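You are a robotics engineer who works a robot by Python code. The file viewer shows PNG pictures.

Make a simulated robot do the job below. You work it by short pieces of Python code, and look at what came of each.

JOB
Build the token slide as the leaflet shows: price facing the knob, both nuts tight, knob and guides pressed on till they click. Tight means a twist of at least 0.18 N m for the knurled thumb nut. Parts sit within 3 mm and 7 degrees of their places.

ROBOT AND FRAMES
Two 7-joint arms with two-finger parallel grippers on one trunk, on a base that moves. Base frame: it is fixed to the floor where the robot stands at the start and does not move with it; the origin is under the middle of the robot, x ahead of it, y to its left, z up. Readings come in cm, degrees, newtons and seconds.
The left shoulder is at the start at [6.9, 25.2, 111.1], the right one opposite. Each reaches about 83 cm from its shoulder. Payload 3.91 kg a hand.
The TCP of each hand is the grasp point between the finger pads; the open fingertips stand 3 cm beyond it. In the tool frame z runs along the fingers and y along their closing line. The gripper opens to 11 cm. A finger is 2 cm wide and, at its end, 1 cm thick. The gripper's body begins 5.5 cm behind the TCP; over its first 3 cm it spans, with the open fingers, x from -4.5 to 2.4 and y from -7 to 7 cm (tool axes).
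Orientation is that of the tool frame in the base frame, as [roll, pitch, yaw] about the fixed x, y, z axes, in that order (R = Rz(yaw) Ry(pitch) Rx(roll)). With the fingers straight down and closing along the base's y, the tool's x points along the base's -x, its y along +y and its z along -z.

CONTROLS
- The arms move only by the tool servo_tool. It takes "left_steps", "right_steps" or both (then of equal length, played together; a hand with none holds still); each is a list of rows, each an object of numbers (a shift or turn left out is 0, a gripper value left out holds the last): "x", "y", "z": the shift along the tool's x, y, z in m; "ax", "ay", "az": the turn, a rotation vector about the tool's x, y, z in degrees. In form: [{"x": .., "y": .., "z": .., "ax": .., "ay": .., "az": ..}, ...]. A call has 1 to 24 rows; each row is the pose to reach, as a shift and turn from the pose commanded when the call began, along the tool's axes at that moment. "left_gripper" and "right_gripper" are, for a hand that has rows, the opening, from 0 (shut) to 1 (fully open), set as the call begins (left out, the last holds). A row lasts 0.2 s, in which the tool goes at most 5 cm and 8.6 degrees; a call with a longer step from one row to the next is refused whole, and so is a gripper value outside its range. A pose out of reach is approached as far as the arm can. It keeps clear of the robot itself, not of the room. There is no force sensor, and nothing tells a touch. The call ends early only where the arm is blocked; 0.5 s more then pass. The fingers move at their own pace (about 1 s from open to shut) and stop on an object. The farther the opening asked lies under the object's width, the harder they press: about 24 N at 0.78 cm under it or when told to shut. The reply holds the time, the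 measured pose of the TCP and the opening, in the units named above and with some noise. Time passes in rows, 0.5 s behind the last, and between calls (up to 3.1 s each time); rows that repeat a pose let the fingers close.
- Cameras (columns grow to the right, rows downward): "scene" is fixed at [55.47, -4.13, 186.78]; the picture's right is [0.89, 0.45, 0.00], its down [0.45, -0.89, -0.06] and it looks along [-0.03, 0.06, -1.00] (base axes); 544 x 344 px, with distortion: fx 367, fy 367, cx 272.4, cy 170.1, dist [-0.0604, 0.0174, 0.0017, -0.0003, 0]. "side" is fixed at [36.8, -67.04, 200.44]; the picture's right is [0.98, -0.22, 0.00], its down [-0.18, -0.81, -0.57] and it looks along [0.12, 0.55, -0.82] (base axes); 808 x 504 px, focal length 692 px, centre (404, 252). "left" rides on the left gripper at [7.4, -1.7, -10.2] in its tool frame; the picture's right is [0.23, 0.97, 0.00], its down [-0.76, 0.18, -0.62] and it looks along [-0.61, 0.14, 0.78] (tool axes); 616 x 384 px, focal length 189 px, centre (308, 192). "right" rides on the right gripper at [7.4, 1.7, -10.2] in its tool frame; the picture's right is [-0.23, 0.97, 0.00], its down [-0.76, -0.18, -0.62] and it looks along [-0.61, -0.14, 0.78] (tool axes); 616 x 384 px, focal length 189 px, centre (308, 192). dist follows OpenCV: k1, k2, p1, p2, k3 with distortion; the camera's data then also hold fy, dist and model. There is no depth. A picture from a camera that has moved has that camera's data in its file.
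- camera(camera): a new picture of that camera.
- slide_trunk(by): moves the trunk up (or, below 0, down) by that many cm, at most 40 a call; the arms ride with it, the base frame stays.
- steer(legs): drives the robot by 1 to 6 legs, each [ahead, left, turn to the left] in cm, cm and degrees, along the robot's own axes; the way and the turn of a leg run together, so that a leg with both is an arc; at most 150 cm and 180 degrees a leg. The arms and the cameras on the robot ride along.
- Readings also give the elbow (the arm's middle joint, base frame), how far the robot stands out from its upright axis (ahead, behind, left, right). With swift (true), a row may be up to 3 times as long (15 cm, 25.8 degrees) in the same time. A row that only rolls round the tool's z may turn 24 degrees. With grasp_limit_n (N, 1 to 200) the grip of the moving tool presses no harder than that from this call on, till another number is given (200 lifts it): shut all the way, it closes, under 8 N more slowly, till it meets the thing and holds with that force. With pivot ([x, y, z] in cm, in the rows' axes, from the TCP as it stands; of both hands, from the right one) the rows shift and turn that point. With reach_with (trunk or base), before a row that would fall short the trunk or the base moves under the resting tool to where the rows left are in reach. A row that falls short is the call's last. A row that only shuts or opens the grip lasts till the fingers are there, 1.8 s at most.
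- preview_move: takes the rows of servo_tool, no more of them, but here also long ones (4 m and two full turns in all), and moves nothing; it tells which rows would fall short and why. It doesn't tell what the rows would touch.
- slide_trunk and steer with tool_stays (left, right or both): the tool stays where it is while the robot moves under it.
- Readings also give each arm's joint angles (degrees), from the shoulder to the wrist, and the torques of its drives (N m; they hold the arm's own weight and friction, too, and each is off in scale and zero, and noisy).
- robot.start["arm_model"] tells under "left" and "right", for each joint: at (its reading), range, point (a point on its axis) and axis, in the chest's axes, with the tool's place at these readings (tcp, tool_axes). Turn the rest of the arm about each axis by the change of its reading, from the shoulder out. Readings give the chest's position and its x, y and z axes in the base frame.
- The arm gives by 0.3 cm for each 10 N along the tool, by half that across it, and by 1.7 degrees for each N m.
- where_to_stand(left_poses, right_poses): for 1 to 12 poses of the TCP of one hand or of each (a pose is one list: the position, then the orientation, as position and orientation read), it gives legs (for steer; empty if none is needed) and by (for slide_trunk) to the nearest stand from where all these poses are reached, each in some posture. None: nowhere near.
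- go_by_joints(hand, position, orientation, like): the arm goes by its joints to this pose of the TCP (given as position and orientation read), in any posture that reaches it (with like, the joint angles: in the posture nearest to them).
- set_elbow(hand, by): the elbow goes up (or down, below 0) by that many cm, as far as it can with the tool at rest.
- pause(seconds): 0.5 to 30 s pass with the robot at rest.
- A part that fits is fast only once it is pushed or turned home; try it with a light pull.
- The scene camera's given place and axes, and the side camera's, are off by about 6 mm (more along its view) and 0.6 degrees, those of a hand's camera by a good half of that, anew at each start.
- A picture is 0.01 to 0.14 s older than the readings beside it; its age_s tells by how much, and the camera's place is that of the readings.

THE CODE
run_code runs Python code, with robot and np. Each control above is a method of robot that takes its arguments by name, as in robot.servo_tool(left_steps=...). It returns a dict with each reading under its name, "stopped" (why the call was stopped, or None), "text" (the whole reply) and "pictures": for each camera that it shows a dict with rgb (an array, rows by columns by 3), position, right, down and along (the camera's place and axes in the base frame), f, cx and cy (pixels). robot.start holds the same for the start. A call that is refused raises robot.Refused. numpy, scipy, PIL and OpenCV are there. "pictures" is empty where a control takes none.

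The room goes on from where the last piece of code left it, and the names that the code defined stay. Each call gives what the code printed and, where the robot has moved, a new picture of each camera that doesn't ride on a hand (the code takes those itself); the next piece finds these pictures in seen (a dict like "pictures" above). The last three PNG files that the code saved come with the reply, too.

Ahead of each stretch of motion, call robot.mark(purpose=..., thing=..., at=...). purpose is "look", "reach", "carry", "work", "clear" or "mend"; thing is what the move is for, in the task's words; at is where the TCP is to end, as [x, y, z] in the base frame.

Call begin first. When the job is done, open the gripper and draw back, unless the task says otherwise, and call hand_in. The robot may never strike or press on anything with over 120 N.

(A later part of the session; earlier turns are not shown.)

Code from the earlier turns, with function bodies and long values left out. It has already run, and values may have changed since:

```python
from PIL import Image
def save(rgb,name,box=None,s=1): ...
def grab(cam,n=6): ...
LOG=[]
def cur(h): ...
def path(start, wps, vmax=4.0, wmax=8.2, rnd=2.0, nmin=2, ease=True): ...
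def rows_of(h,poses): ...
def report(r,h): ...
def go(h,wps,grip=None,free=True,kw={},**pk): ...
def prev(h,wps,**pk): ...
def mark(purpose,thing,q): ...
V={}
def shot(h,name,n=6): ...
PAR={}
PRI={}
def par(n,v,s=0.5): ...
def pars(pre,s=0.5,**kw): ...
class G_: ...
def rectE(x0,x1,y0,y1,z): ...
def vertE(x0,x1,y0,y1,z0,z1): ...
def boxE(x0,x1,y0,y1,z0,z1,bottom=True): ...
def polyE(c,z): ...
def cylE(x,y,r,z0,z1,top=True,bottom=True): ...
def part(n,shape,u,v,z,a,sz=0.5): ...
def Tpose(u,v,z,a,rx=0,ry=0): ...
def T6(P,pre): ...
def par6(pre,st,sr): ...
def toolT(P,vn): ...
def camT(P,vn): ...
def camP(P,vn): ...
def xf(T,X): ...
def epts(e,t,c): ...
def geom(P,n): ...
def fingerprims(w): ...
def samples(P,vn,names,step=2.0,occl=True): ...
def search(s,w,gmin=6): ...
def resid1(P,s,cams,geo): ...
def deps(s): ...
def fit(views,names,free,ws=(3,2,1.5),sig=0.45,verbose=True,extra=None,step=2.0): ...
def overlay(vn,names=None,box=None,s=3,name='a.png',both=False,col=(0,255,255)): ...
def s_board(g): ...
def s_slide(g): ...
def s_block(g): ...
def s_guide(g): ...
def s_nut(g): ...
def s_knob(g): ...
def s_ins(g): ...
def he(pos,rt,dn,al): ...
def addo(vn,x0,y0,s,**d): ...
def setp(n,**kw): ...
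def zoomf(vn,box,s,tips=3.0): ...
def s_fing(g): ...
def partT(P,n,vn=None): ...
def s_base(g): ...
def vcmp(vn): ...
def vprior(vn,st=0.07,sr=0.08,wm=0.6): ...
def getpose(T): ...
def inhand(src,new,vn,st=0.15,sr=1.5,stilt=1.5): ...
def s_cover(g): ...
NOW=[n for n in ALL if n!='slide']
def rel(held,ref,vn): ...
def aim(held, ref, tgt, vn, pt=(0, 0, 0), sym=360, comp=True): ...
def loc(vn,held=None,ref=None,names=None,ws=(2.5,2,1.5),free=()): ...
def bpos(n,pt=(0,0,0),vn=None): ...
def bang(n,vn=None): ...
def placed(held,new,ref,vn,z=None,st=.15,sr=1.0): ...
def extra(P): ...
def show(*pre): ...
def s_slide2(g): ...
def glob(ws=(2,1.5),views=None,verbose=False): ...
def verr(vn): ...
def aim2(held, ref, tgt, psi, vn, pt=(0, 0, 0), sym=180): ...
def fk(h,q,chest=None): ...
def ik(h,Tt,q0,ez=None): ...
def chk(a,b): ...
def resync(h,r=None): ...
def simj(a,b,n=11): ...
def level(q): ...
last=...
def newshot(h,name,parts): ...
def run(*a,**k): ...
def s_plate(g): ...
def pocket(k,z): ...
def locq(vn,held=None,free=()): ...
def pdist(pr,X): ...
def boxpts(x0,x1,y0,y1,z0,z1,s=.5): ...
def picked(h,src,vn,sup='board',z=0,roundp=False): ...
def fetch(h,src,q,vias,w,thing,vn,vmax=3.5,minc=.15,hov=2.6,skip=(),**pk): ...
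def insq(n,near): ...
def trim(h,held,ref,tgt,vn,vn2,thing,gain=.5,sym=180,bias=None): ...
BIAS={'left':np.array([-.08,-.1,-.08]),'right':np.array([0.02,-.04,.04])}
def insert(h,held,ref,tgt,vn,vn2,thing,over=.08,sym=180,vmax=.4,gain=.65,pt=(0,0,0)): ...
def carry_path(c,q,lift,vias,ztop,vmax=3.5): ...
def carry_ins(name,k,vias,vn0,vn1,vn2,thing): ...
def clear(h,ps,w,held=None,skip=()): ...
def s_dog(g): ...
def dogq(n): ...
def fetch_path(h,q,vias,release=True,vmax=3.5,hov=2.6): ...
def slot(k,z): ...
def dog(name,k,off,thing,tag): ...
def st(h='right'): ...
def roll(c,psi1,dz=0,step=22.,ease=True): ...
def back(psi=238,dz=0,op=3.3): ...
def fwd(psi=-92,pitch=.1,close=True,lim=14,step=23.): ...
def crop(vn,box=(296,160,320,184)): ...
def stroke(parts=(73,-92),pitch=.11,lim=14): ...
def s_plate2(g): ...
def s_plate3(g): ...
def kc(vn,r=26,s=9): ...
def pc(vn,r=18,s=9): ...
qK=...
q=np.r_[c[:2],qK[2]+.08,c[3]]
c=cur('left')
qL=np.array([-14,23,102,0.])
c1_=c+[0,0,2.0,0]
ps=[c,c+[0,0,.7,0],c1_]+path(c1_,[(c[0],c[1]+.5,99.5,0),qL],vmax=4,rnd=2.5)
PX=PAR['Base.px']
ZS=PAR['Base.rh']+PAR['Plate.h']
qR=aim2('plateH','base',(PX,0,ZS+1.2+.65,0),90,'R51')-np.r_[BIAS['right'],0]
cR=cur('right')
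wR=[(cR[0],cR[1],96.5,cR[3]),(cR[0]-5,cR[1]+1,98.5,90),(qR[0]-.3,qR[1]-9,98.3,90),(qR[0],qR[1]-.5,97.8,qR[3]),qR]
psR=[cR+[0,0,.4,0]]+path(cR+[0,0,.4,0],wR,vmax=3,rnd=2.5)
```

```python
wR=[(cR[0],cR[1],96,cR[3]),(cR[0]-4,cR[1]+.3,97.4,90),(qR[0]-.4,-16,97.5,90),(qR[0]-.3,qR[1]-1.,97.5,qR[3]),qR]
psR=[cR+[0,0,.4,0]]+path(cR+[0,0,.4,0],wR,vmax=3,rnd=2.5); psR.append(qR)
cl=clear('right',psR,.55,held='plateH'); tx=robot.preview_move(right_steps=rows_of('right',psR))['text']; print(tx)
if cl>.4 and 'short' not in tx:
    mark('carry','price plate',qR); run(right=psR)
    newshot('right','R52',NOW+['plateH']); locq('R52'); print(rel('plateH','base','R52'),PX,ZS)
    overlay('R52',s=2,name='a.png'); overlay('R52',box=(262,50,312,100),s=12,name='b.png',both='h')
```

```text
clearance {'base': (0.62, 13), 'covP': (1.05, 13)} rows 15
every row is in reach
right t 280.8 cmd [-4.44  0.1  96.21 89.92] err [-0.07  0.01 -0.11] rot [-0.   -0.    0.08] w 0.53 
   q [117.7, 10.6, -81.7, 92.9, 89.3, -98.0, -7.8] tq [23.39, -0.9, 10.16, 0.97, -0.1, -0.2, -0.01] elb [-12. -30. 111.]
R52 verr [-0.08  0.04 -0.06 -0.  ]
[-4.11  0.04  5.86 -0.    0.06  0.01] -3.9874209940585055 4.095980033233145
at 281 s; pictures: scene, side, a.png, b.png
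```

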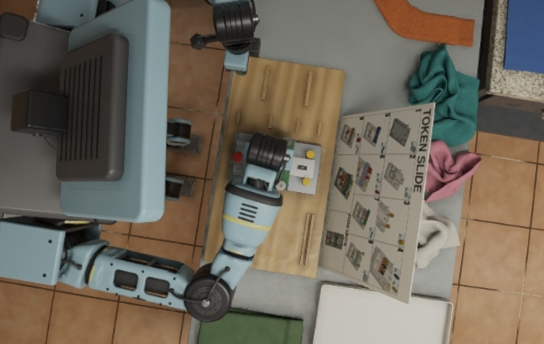

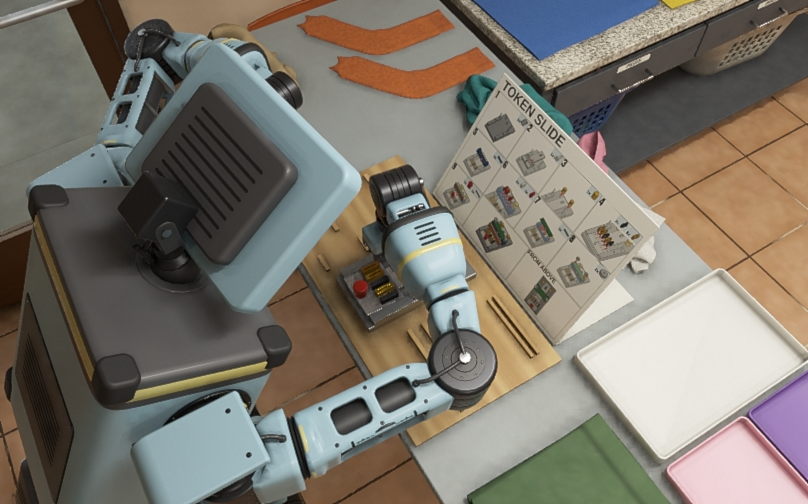

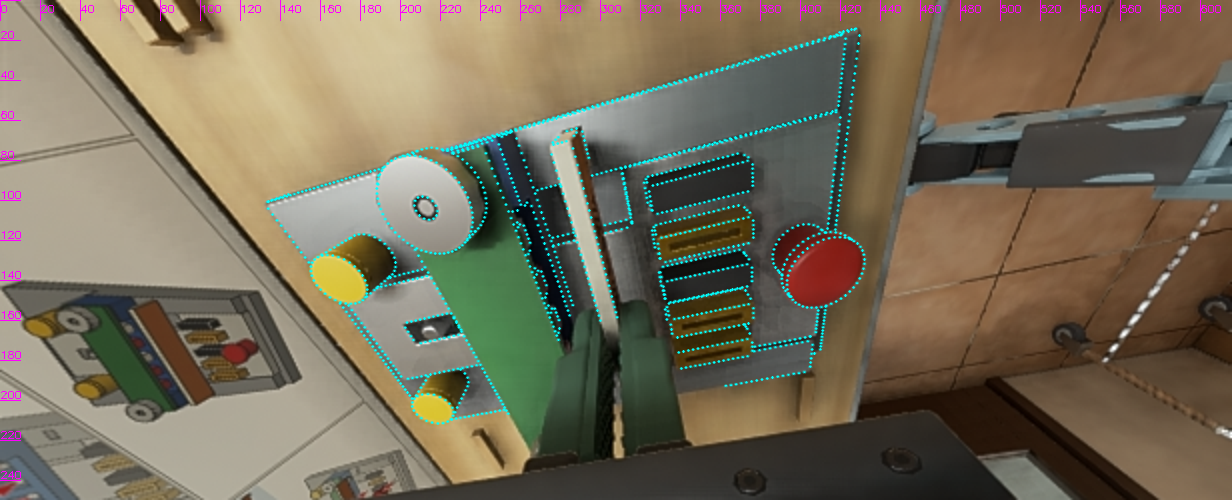

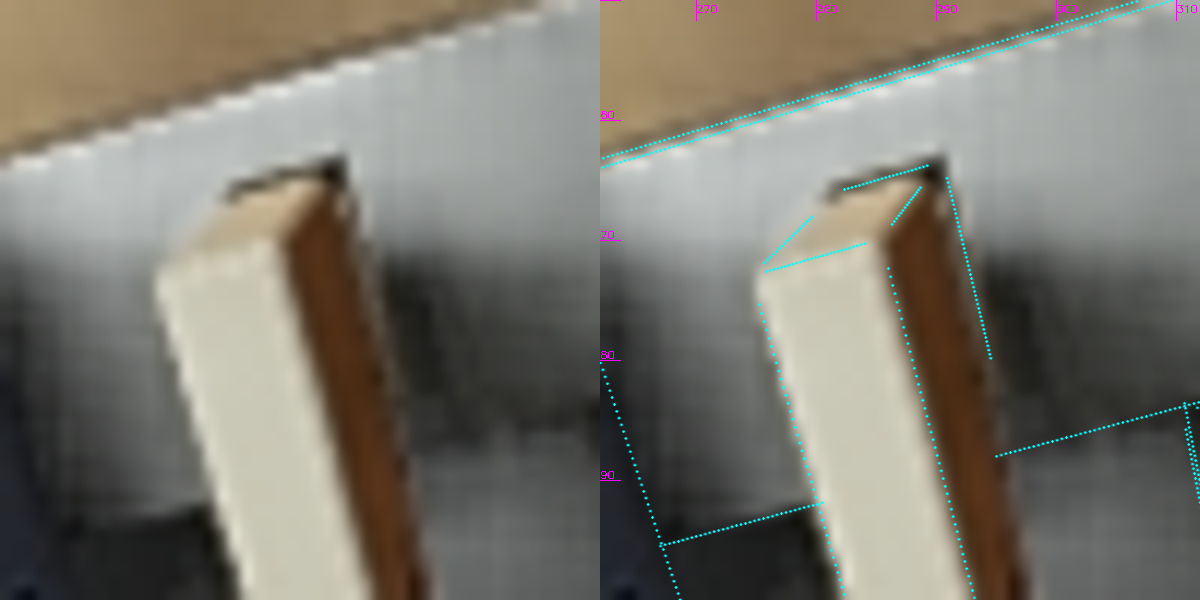

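```python
fit(['R51','R52'],NOW+['plateH'],['vR52','plateH'],ws=(2,1.5),extra=extra,verbose=False); show('plateH'); print(rel('plateH','base','R52'))
e=trim('right','plateH','base',(PX,0,ZS+1.2+.25,0),'R52','R53','price plate',gain=.6,bias=[0,0.02,0])
overlay('R53',box=(262,50,312,100),s=12,name='b.png',both='h')
```

```text
plateH {'u': -0.052, 'v': -0.011, 'z': -1.511, 'a': -89.947}
[-4.11  0.04  5.85  0.    0.06  0.01]
right t 281.6 cmd [-4.35  0.07 95.87 89.92] err [ 0.02 -0.05 -0.02] rot [-0.1   0.1   0.08] w 0.53 
   q [117.4, 10.7, -81.9, 92.8, 89.0, -97.8, -8.0] tq [23.68, -2.13, 9.87, 0.7, -0.17, -0.17, -0.01] elb [-12. -30. 111.]
R53 verr [-0.05  0.   -0.01  0.01]
rel [-3.99 -0.03  5.57  0.01  0.02  0.05] tgt [-3.99  0.    5.55]
at 282 s; pictures: scene, side, b.png
```

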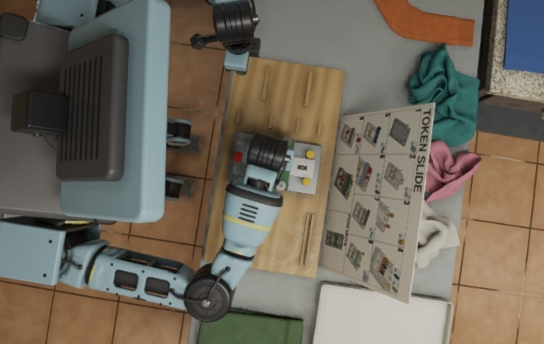

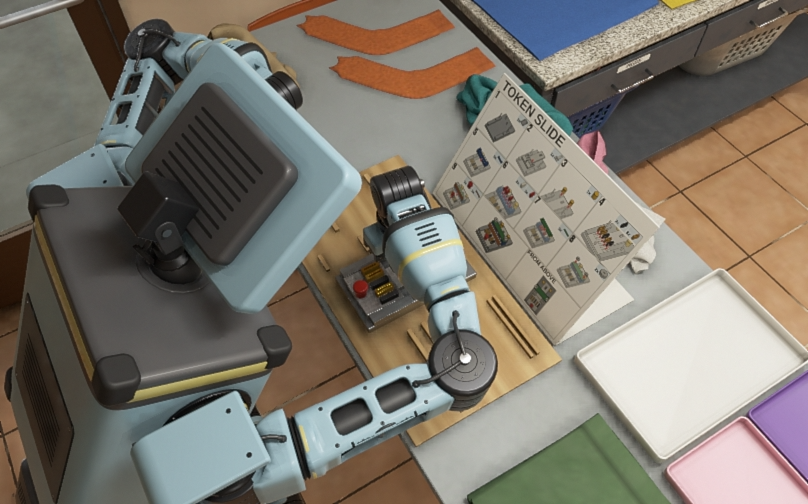

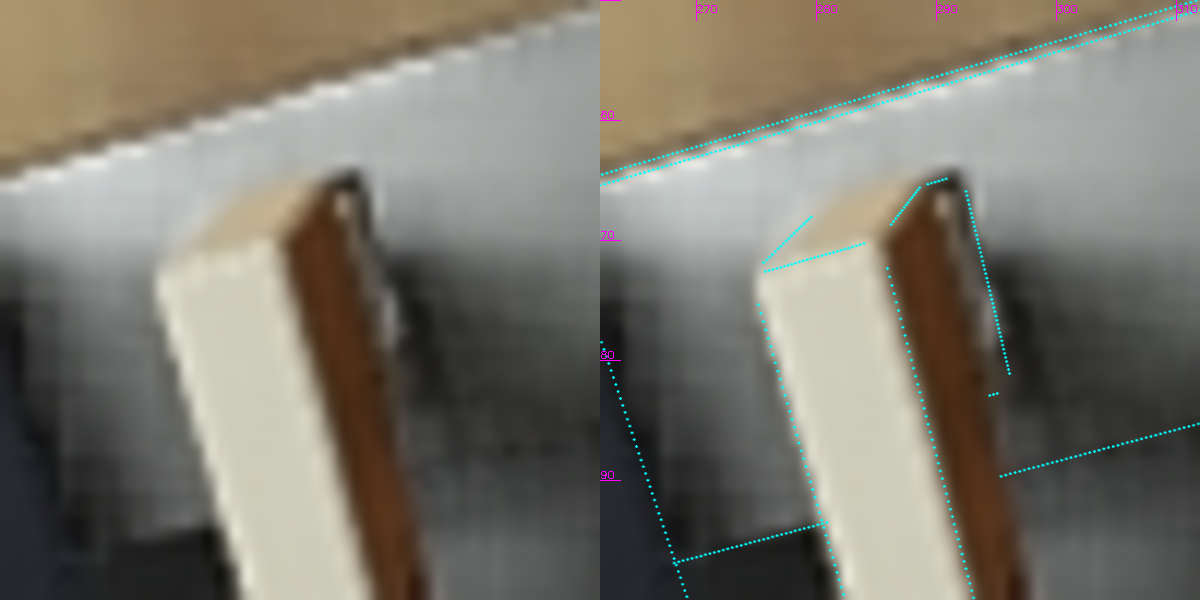

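```python
c=cur('right'); q=c+[-.005,.02,-.78,0]; mark('carry','price plate',q)
run(right=[np.r_[q[:2],c[2]-.08,q[3]],q+[0,0,.5,0],q+[0,0,.3,0],q+[0,0,.12,0],q],free=False); st()
newshot('right','R54',NOW+['plateH']); locq('R54'); e=rel('plateH','base','R54'); print(e)
d=np.abs(V['R54']['rgb'][68:130,277:300].astype(float)-V['R53']['rgb'][68:130,277:300]).mean(); print('image change',d)
overlay('R54',box=(262,50,312,100),s=12,name='b.png',both='h')
```

```text
right t 282.9 cmd [-4.36  0.09 95.09 89.92] err [-0.02 -0.16  0.16] rot [-0.1   0.1   0.08] w 0.53 
   q [116.7, 10.7, -82.3, 92.9, 88.3, -97.3, -8.1] tq [23.59, -1.12, 10.03, 1.01, -0.16, -0.16, -0.03] elb [-12. -30. 110.]
meas [-4.38 -0.07 95.25] err [-0.02 -0.16  0.16] j7 -8.1 tq [23.59, -1.12, 10.03, 1.01, -0.16, -0.16, -0.03] w 0.53
R54 verr [-0.04 -0.01  0.03  0.01]
[-3.98 -0.02  4.83  0.01  0.03  0.04]
image change 7.492753623188406
at 283 s; pictures: scene, side, b.png
```

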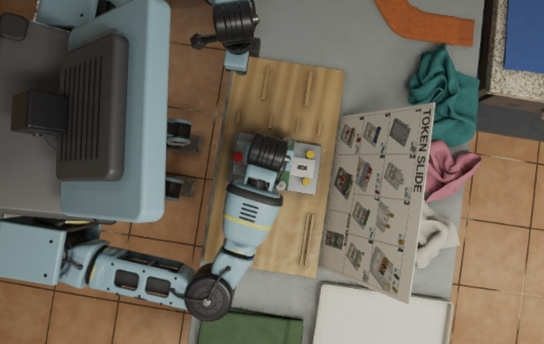

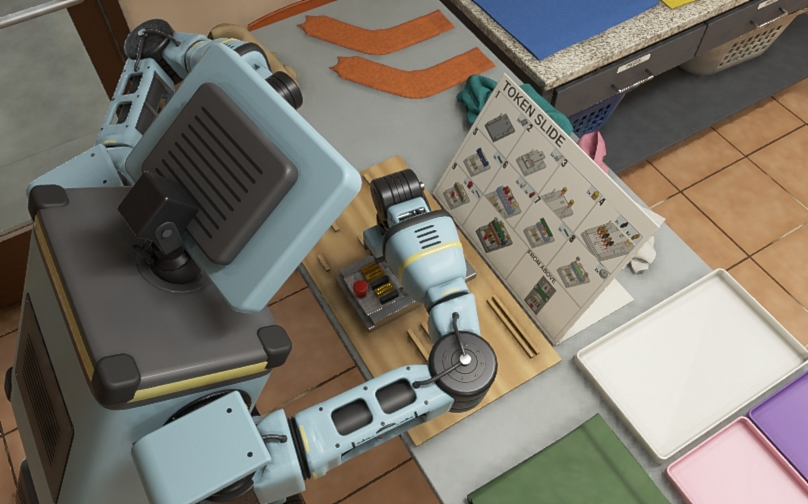

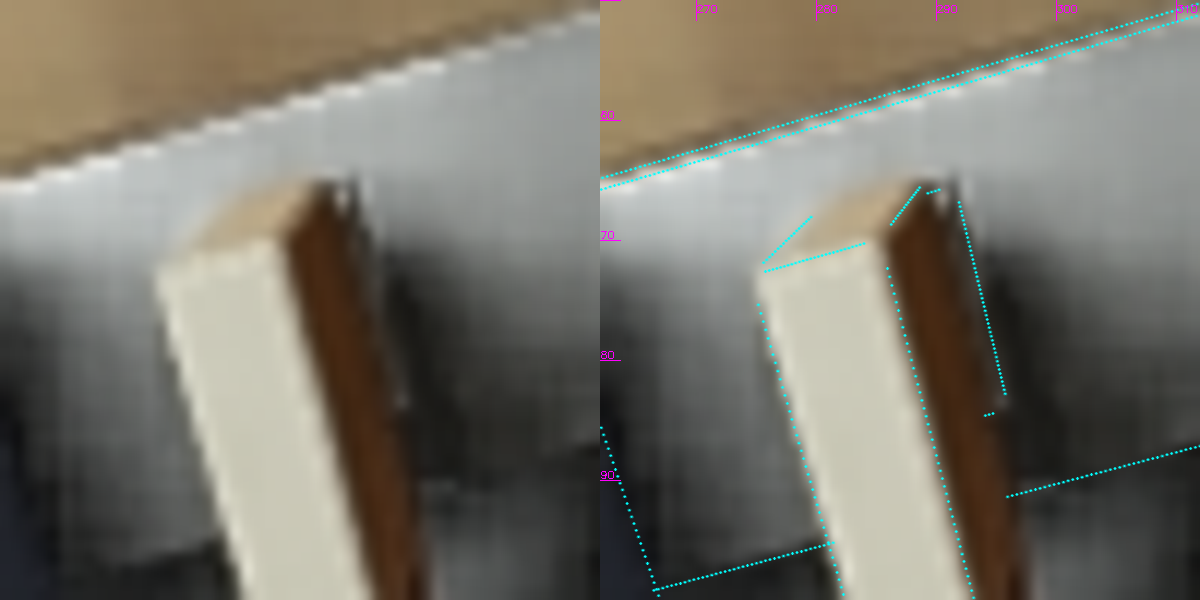

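```python
c=cur('right'); q=c+[0,0,-.9,0]; clear('right',[q],1.2); mark('carry','price plate',q)
run(right=[q+[0,0,.65,0],q+[0,0,.35,0],q+[0,0,.12,0],q],free=False); st()
newshot('right','R55',NOW+['plateH']); locq('R55'); e=rel('plateH','base','R55'); print(e)
overlay('R55',box=(262,50,312,100),s=12,name='b.png',both='h'); overlay('R55',box=(170,20,450,230),s=4,name='a.png',names=['plateH'])
```

```text
clearance {'k1P': (0.63, 0), 'b2P': (0.72, 0), 'b3P': (0.78, 0), 'blockP': (0.29, 0), 'd3P': (0.76, 0), 'd4P': (0.83, 0), 'd1P': (0.84, 0), 'covP': (0.27, 0)} rows 1
right t 284.0 cmd [-4.36  0.09 94.19 89.92] err [-0.    0.15  0.29] rot [-0.   -0.    0.08] w 0.53 
   q [116.1, 10.8, -82.7, 93.0, 87.6, -96.8, -8.1] tq [20.71, -2.21, 8.04, 0.78, -0.21, -0.17, -0.01] elb [-12. -30. 110.]
meas [-4.36  0.24 94.48] err [-0.    0.15  0.29] j7 -8.1 tq [20.71, -2.21, 8.04, 0.78, -0.21, -0.17, -0.01] w 0.53
R55 verr [-0.04  0.01  0.24 -0.02]
[-3.99 -0.    4.14 -0.02  0.07 -0.03]
at 284 s; pictures: scene, side, b.png, a.png
```

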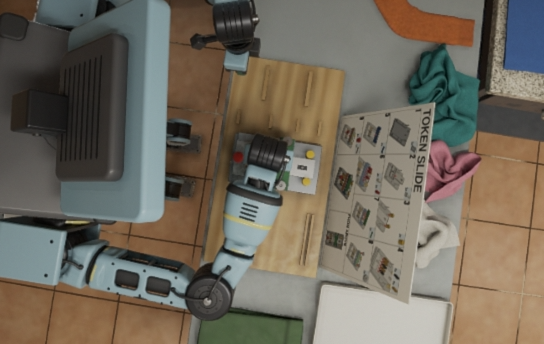

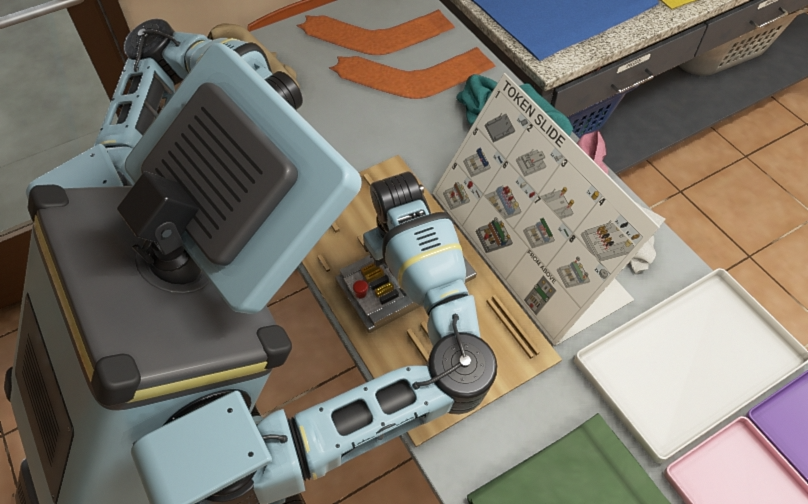

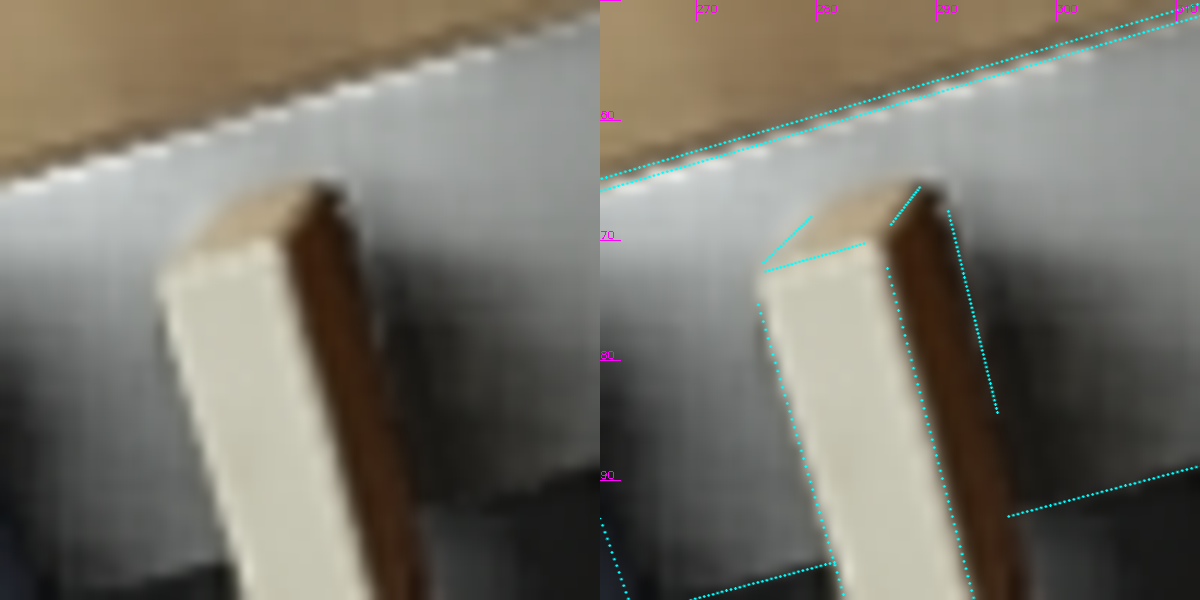

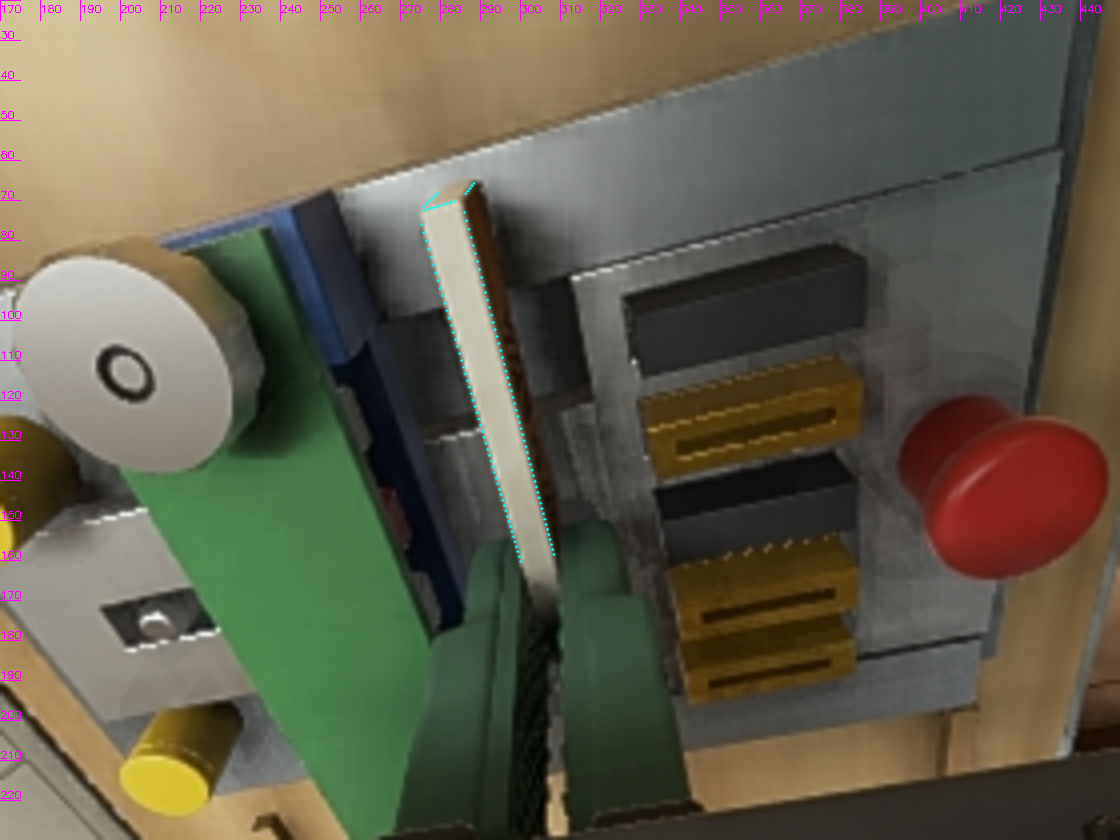

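```python
placed('plateH','plateP','base','R55')
c=cur('right'); ps=[c+[0,0,.15,0],c+[0,0,.3,0],c+[0,0,1.2,0],c+[0,0,2.8,0],c+[0,0,4.6,0]]
clear('right',ps,1.15); mark('clear','price plate',ps[-1]); run(right=ps,rg=1.15,grasp_limit_n=200)
newshot('right','R56',NOW)
c=cur('right'); qE=np.array([-13,-21,103,50.]); ps=path(c,[(c[0]-1,c[1]-2,101,85),qE],vmax=4,rnd=2.5)
cl=clear('right',ps,6); tx=robot.preview_move(right_steps=rows_of('right',ps))['text']; print(tx)
if cl>.5 and 'short' not in tx:
    mark('clear','price plate',qE); run(right=ps,rg=6)
    newshot('right','R57',NOW); newshot('left','L40',NOW)
    save(V['R57']['rgb'],'a.png',s=2); save(V['L40']['rgb'],'b.png',s=2)
    pD=grab('side',8); save(pD['rgb'],'c.png',box=(310,180,610,370),s=4)
```

```text
clearance {'k1P': (0.74, 2), 'b2P': (0.82, 2), 'b3P': (0.86, 2), 'blockP': (0.38, 2), 'd3P': (0.83, 2), 'd4P': (0.85, 2), 'd1P': (0.9, 2), 'covP': (0.66, 2), 'plateP': (0.25, 2)} rows 5
right t 285.5 cmd [-4.36  0.09 98.79 89.92] err [-0.03 -0.1  -0.03] rot [-0.   -0.    0.08] w 1.12 
   q [119.5, 10.1, -79.3, 91.8, 91.0, -100.7, -8.2] tq [24.43, -1.99, 9.91, 0.51, -0.18, -0.29, -0.08] elb [-12. -29. 112.]
clearance {} rows 8
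every row is in reach
right t 287.5 cmd [-13. -21. 103.  50.] err [-0.02  0.02  0.02] rot [0.28 0.03 0.3 ] w 6.0 
   q [126.7, 49.9, -77.4, 126.9, 105.5, -101.5, 28.8] tq [17.3, -2.33, 8.13, -0.63, -0.14, -0.3, -0.09] elb [-22. -50. 115.]
at 287 s; pictures: scene, side, a.png, b.png, c.png
```

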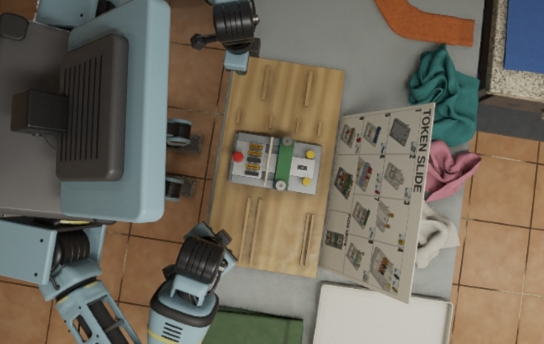

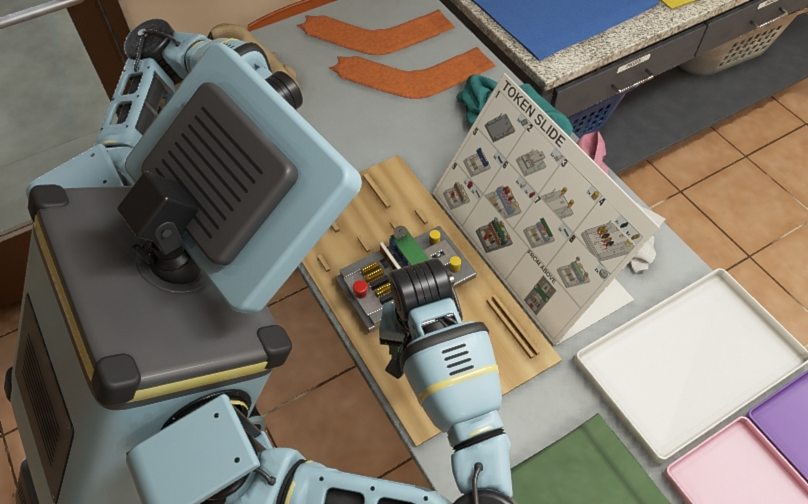

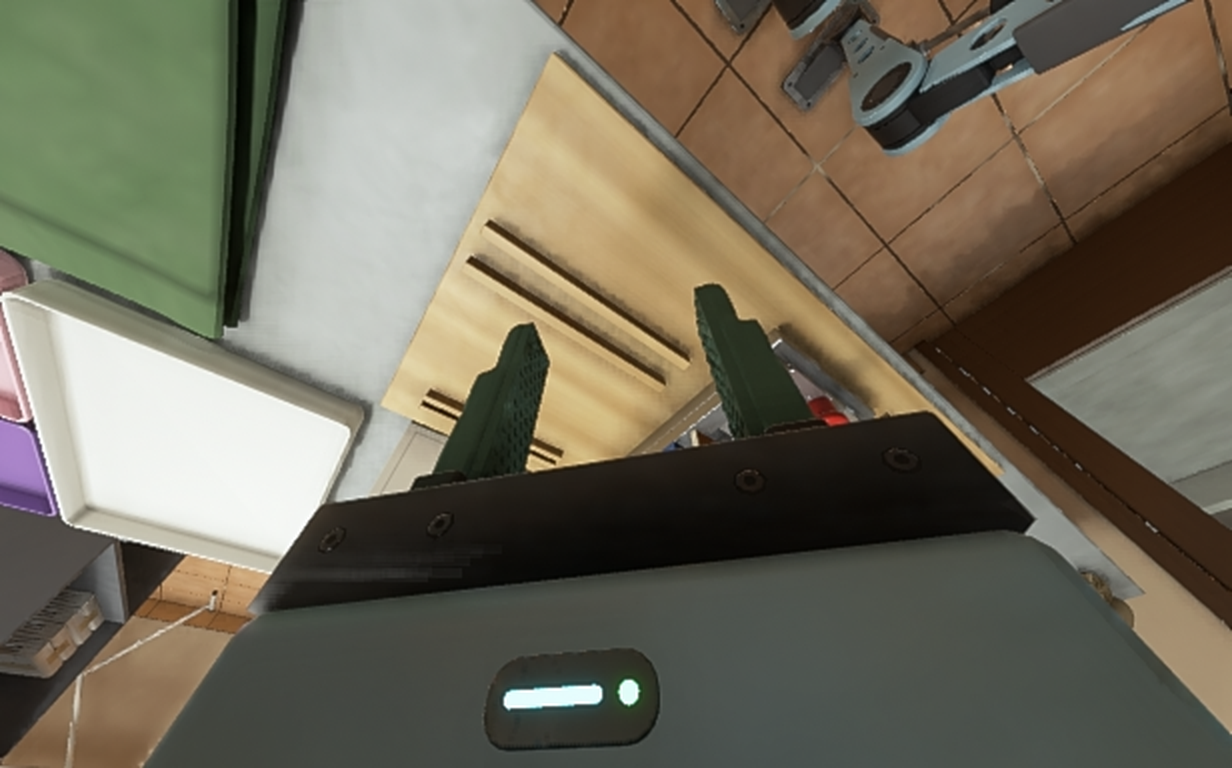

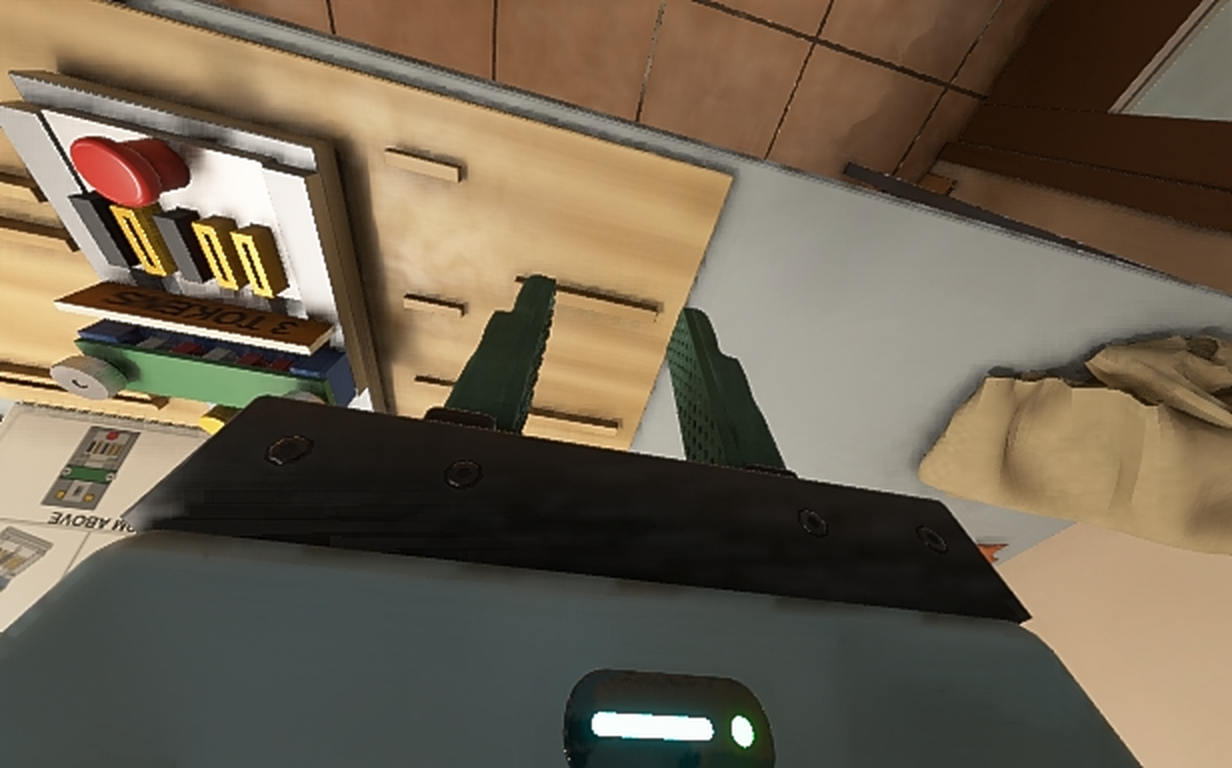

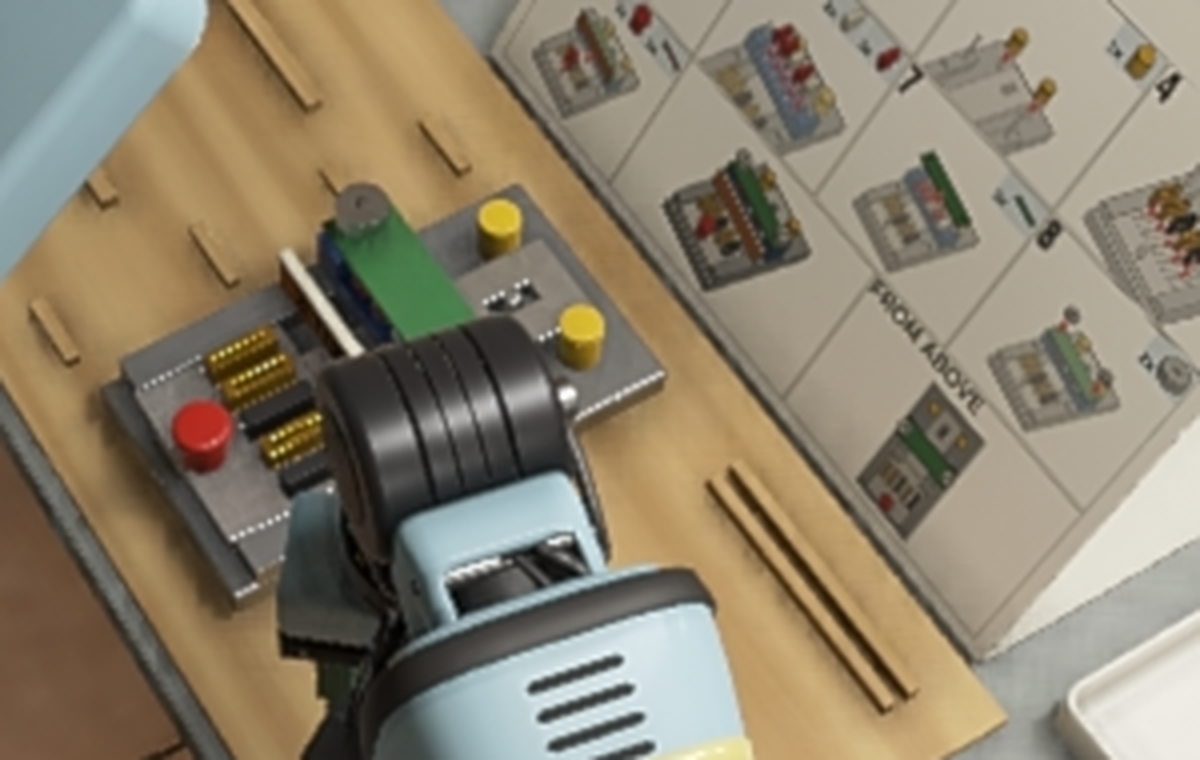

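```python
PRI['plateP.ry']=(0,2.); PRI['plateP.rx']=(0,2.)
fit(['R56','L40'],NOW,['vR56','vL40','plateP','knobP','slideP'],ws=(2.5,2,1.5),verbose=False); show('plateP','knobP','slideP','covP','blockP','n1P','n2P'); print(verr('R56'),verr('L40'))
for n in ['k1P','k2P','b1P','b2P','b3P','d1P','d2P','d3P','d4P','d5P']: show(n)
a=overlay('R56',box=(140,10,440,215),s=4,name=None)
b_=np.asarray(Image.fromarray(V['R29']['rgb']).crop((478,55,616,125)).rotate(180).resize((1200,609),Image.LANCZOS))
save(np.vstack([a,b_]),'a.png')
pS=grab('scene',8); p0=robot.start['pictures']
save(np.vstack([np.hstack([p0['scene']['rgb'],pS['rgb']])]),'b.png',s=1.5)
save(np.hstack([p0['side']['rgb'],pD['rgb']]),'c.png')
print(last['text'])
```

```text
plateP {'u': -3.973, 'v': 0.013, 'z': 4.164, 'a': -0.202, 'rx': -0.229, 'ry': -1.225}
knobP {'u': -16.98, 'v': 0.008, 'z': 0.138, 'a': 0.319}
slideP {'u': 5.005, 'v': -0.034, 'z': 1.182, 'a': -0.096}
covP {'u': 0.074, 'v': 0.043, 'z': 4.349, 'a': 180.069}
blockP {'u': -0.082, 'v': 0.001, 'z': 3.983, 'a': 0.028}
n1P {'u': 0.0, 'v': -5.69, 'z': 4.47, 'a': 140.566}
n2P {'u': 0.0, 'v': 5.69, 'z': 4.47, 'a': -41.724}
[-0.03  0.06  0.03 -0.03] [-0.06 -0.18  0.03  0.15]
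k1P {'u': -12.96, 'v': 0.001, 'z': -0.635, 'a': -0.234}
k2P {'u': -13.006, 'v': -3.613, 'z': -0.643, 'a': 0.305}
b1P {'u': -12.957, 'v': 3.577, 'z': -0.644, 'a': 0.355}
b2P {'u': -13.009, 'v': 1.801, 'z': -0.644, 'a': -0.017}
b3P {'u': -13.014, 'v': -1.78, 'z': -0.613, 'a': 0.261}
d1P {'u': -0.021, 'v': -1.838, 'z': -0.093, 'a': -0.113}
d2P {'u': -0.041, 'v': 3.517, 'z': -0.017, 'a': -0.282}
d3P {'u': -0.021, 'v': 1.716, 'z': -0.082, 'a': -0.328}
d4P {'u': 0.028, 'v': -0.119, 'z': -0.218, 'a': 0.249}
d5P {'u': 0.0, 'v': -3.6, 'z': -0.1, 'a': -0.041}
t: 287.5
left_position: [34.44, 21.08, 101.99]
left_orientation: [-179.7, 0.1, -161.5]
left_gripper_width: 4.44
left_joint angles: [129.8, 59.0, -82.0, 130.7, 105.5, -99.1, 73.7]
left_joint torques: [11.2, -1.33, 7.14, -2.48, 0.19, -0.09, 0.09]
left_elbow: [14.73, 44.35, 115.47]
right_position: [49.27, -20.12, 103.02]
right_orientation: [179.8, 0.2, -111.3]
right_gripper_width: 6.0
right_joint angles: [126.7, 49.9, -77.4, 126.9, 105.5, -101.5, 28.8]
right_joint torques: [17.3, -2.33, 8.13, -0.63, -0.14, -0.3, -0.09]
right_elbow: [50.26, -50.59, 114.72]
right joints allow a turn about the tool's z of: [150.0, -200.0]
trunk travel left (down, up): [-37.5, 13.9]
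robot x, y, heading: [6.21, -13.19, 18.4]
stands out: [44.6, 29.9, 58.8, 55.7]
chest position: [11.12, -11.9, 112.09]
chest axes: [[0.8312, 0.2744, -0.4835], [-0.3135, 0.9496, -0.0001], [0.4591, 0.1516, 0.8754]]
at 287 s; pictures: a.png, b.png, c.png
```

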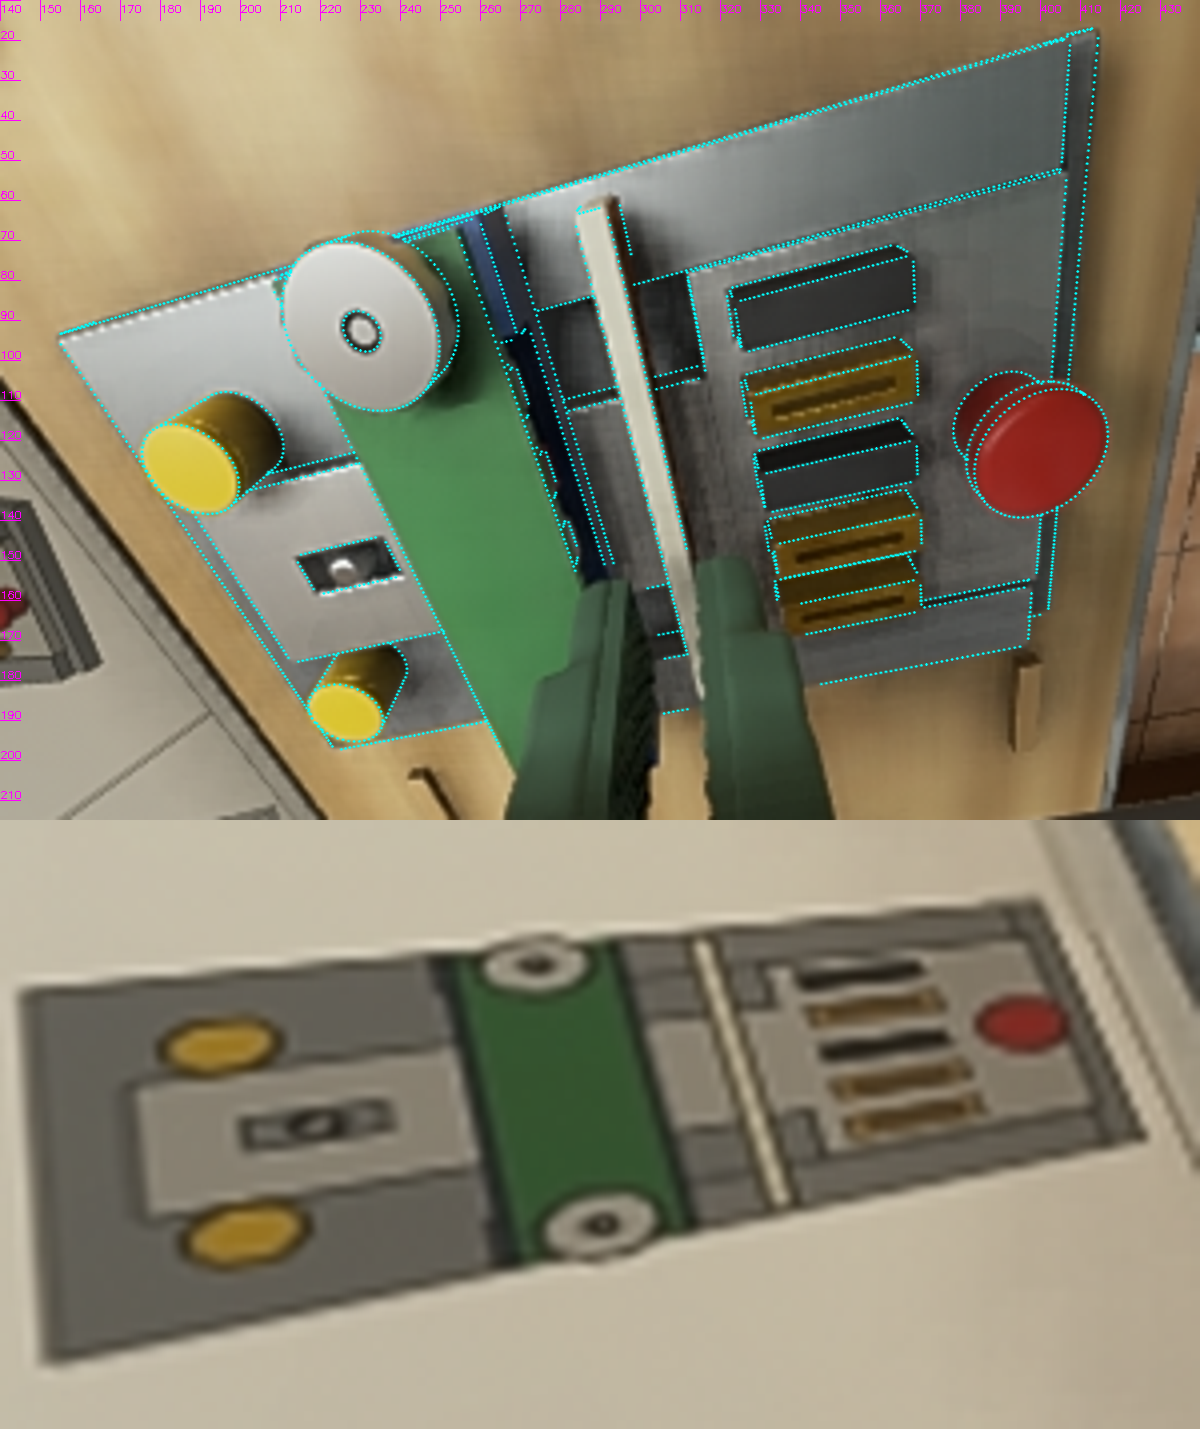

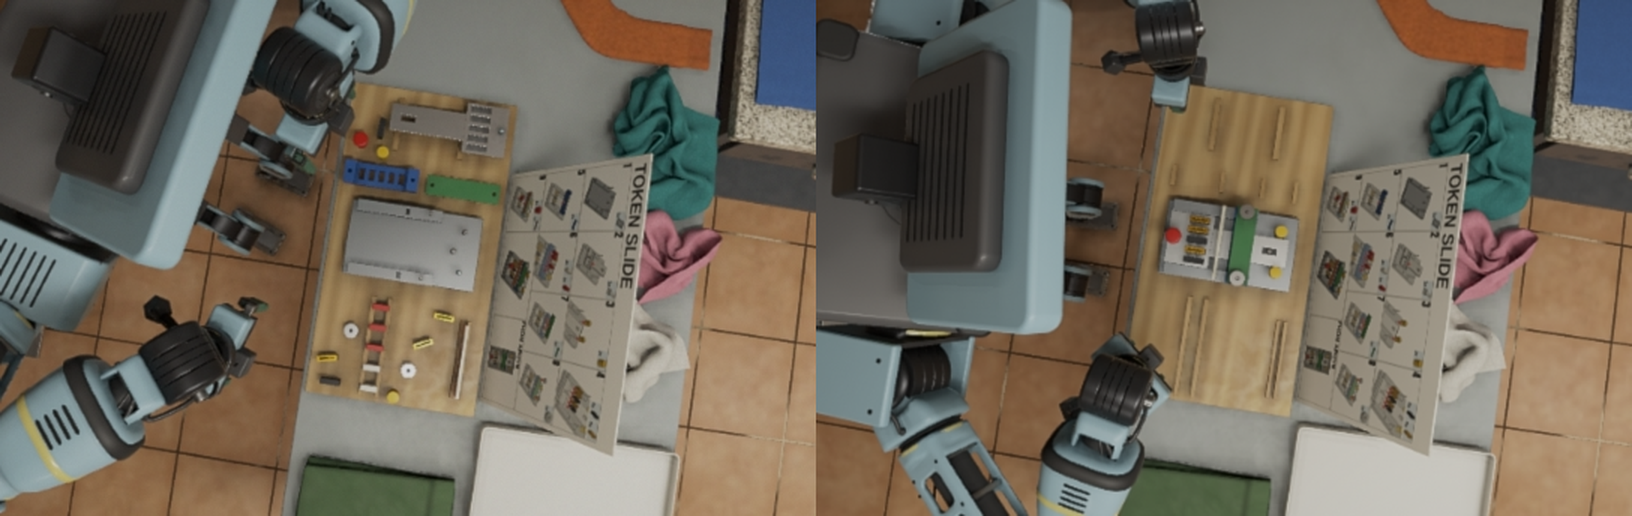

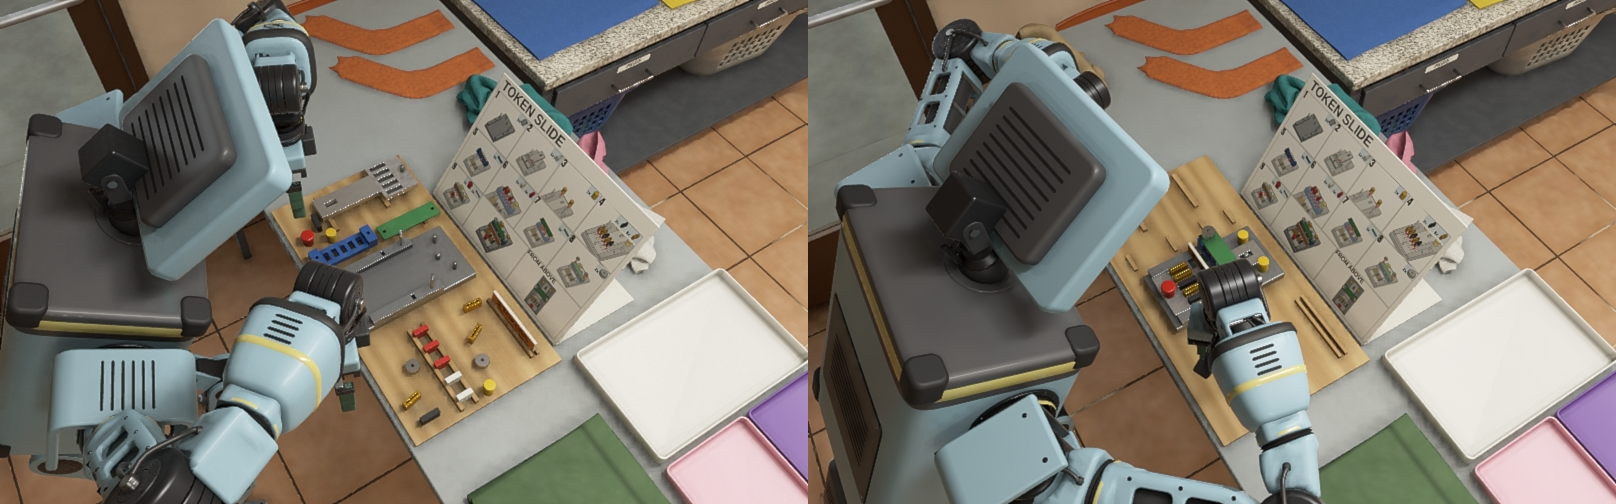

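Request:
hand_in()

```text
Handed in.
```

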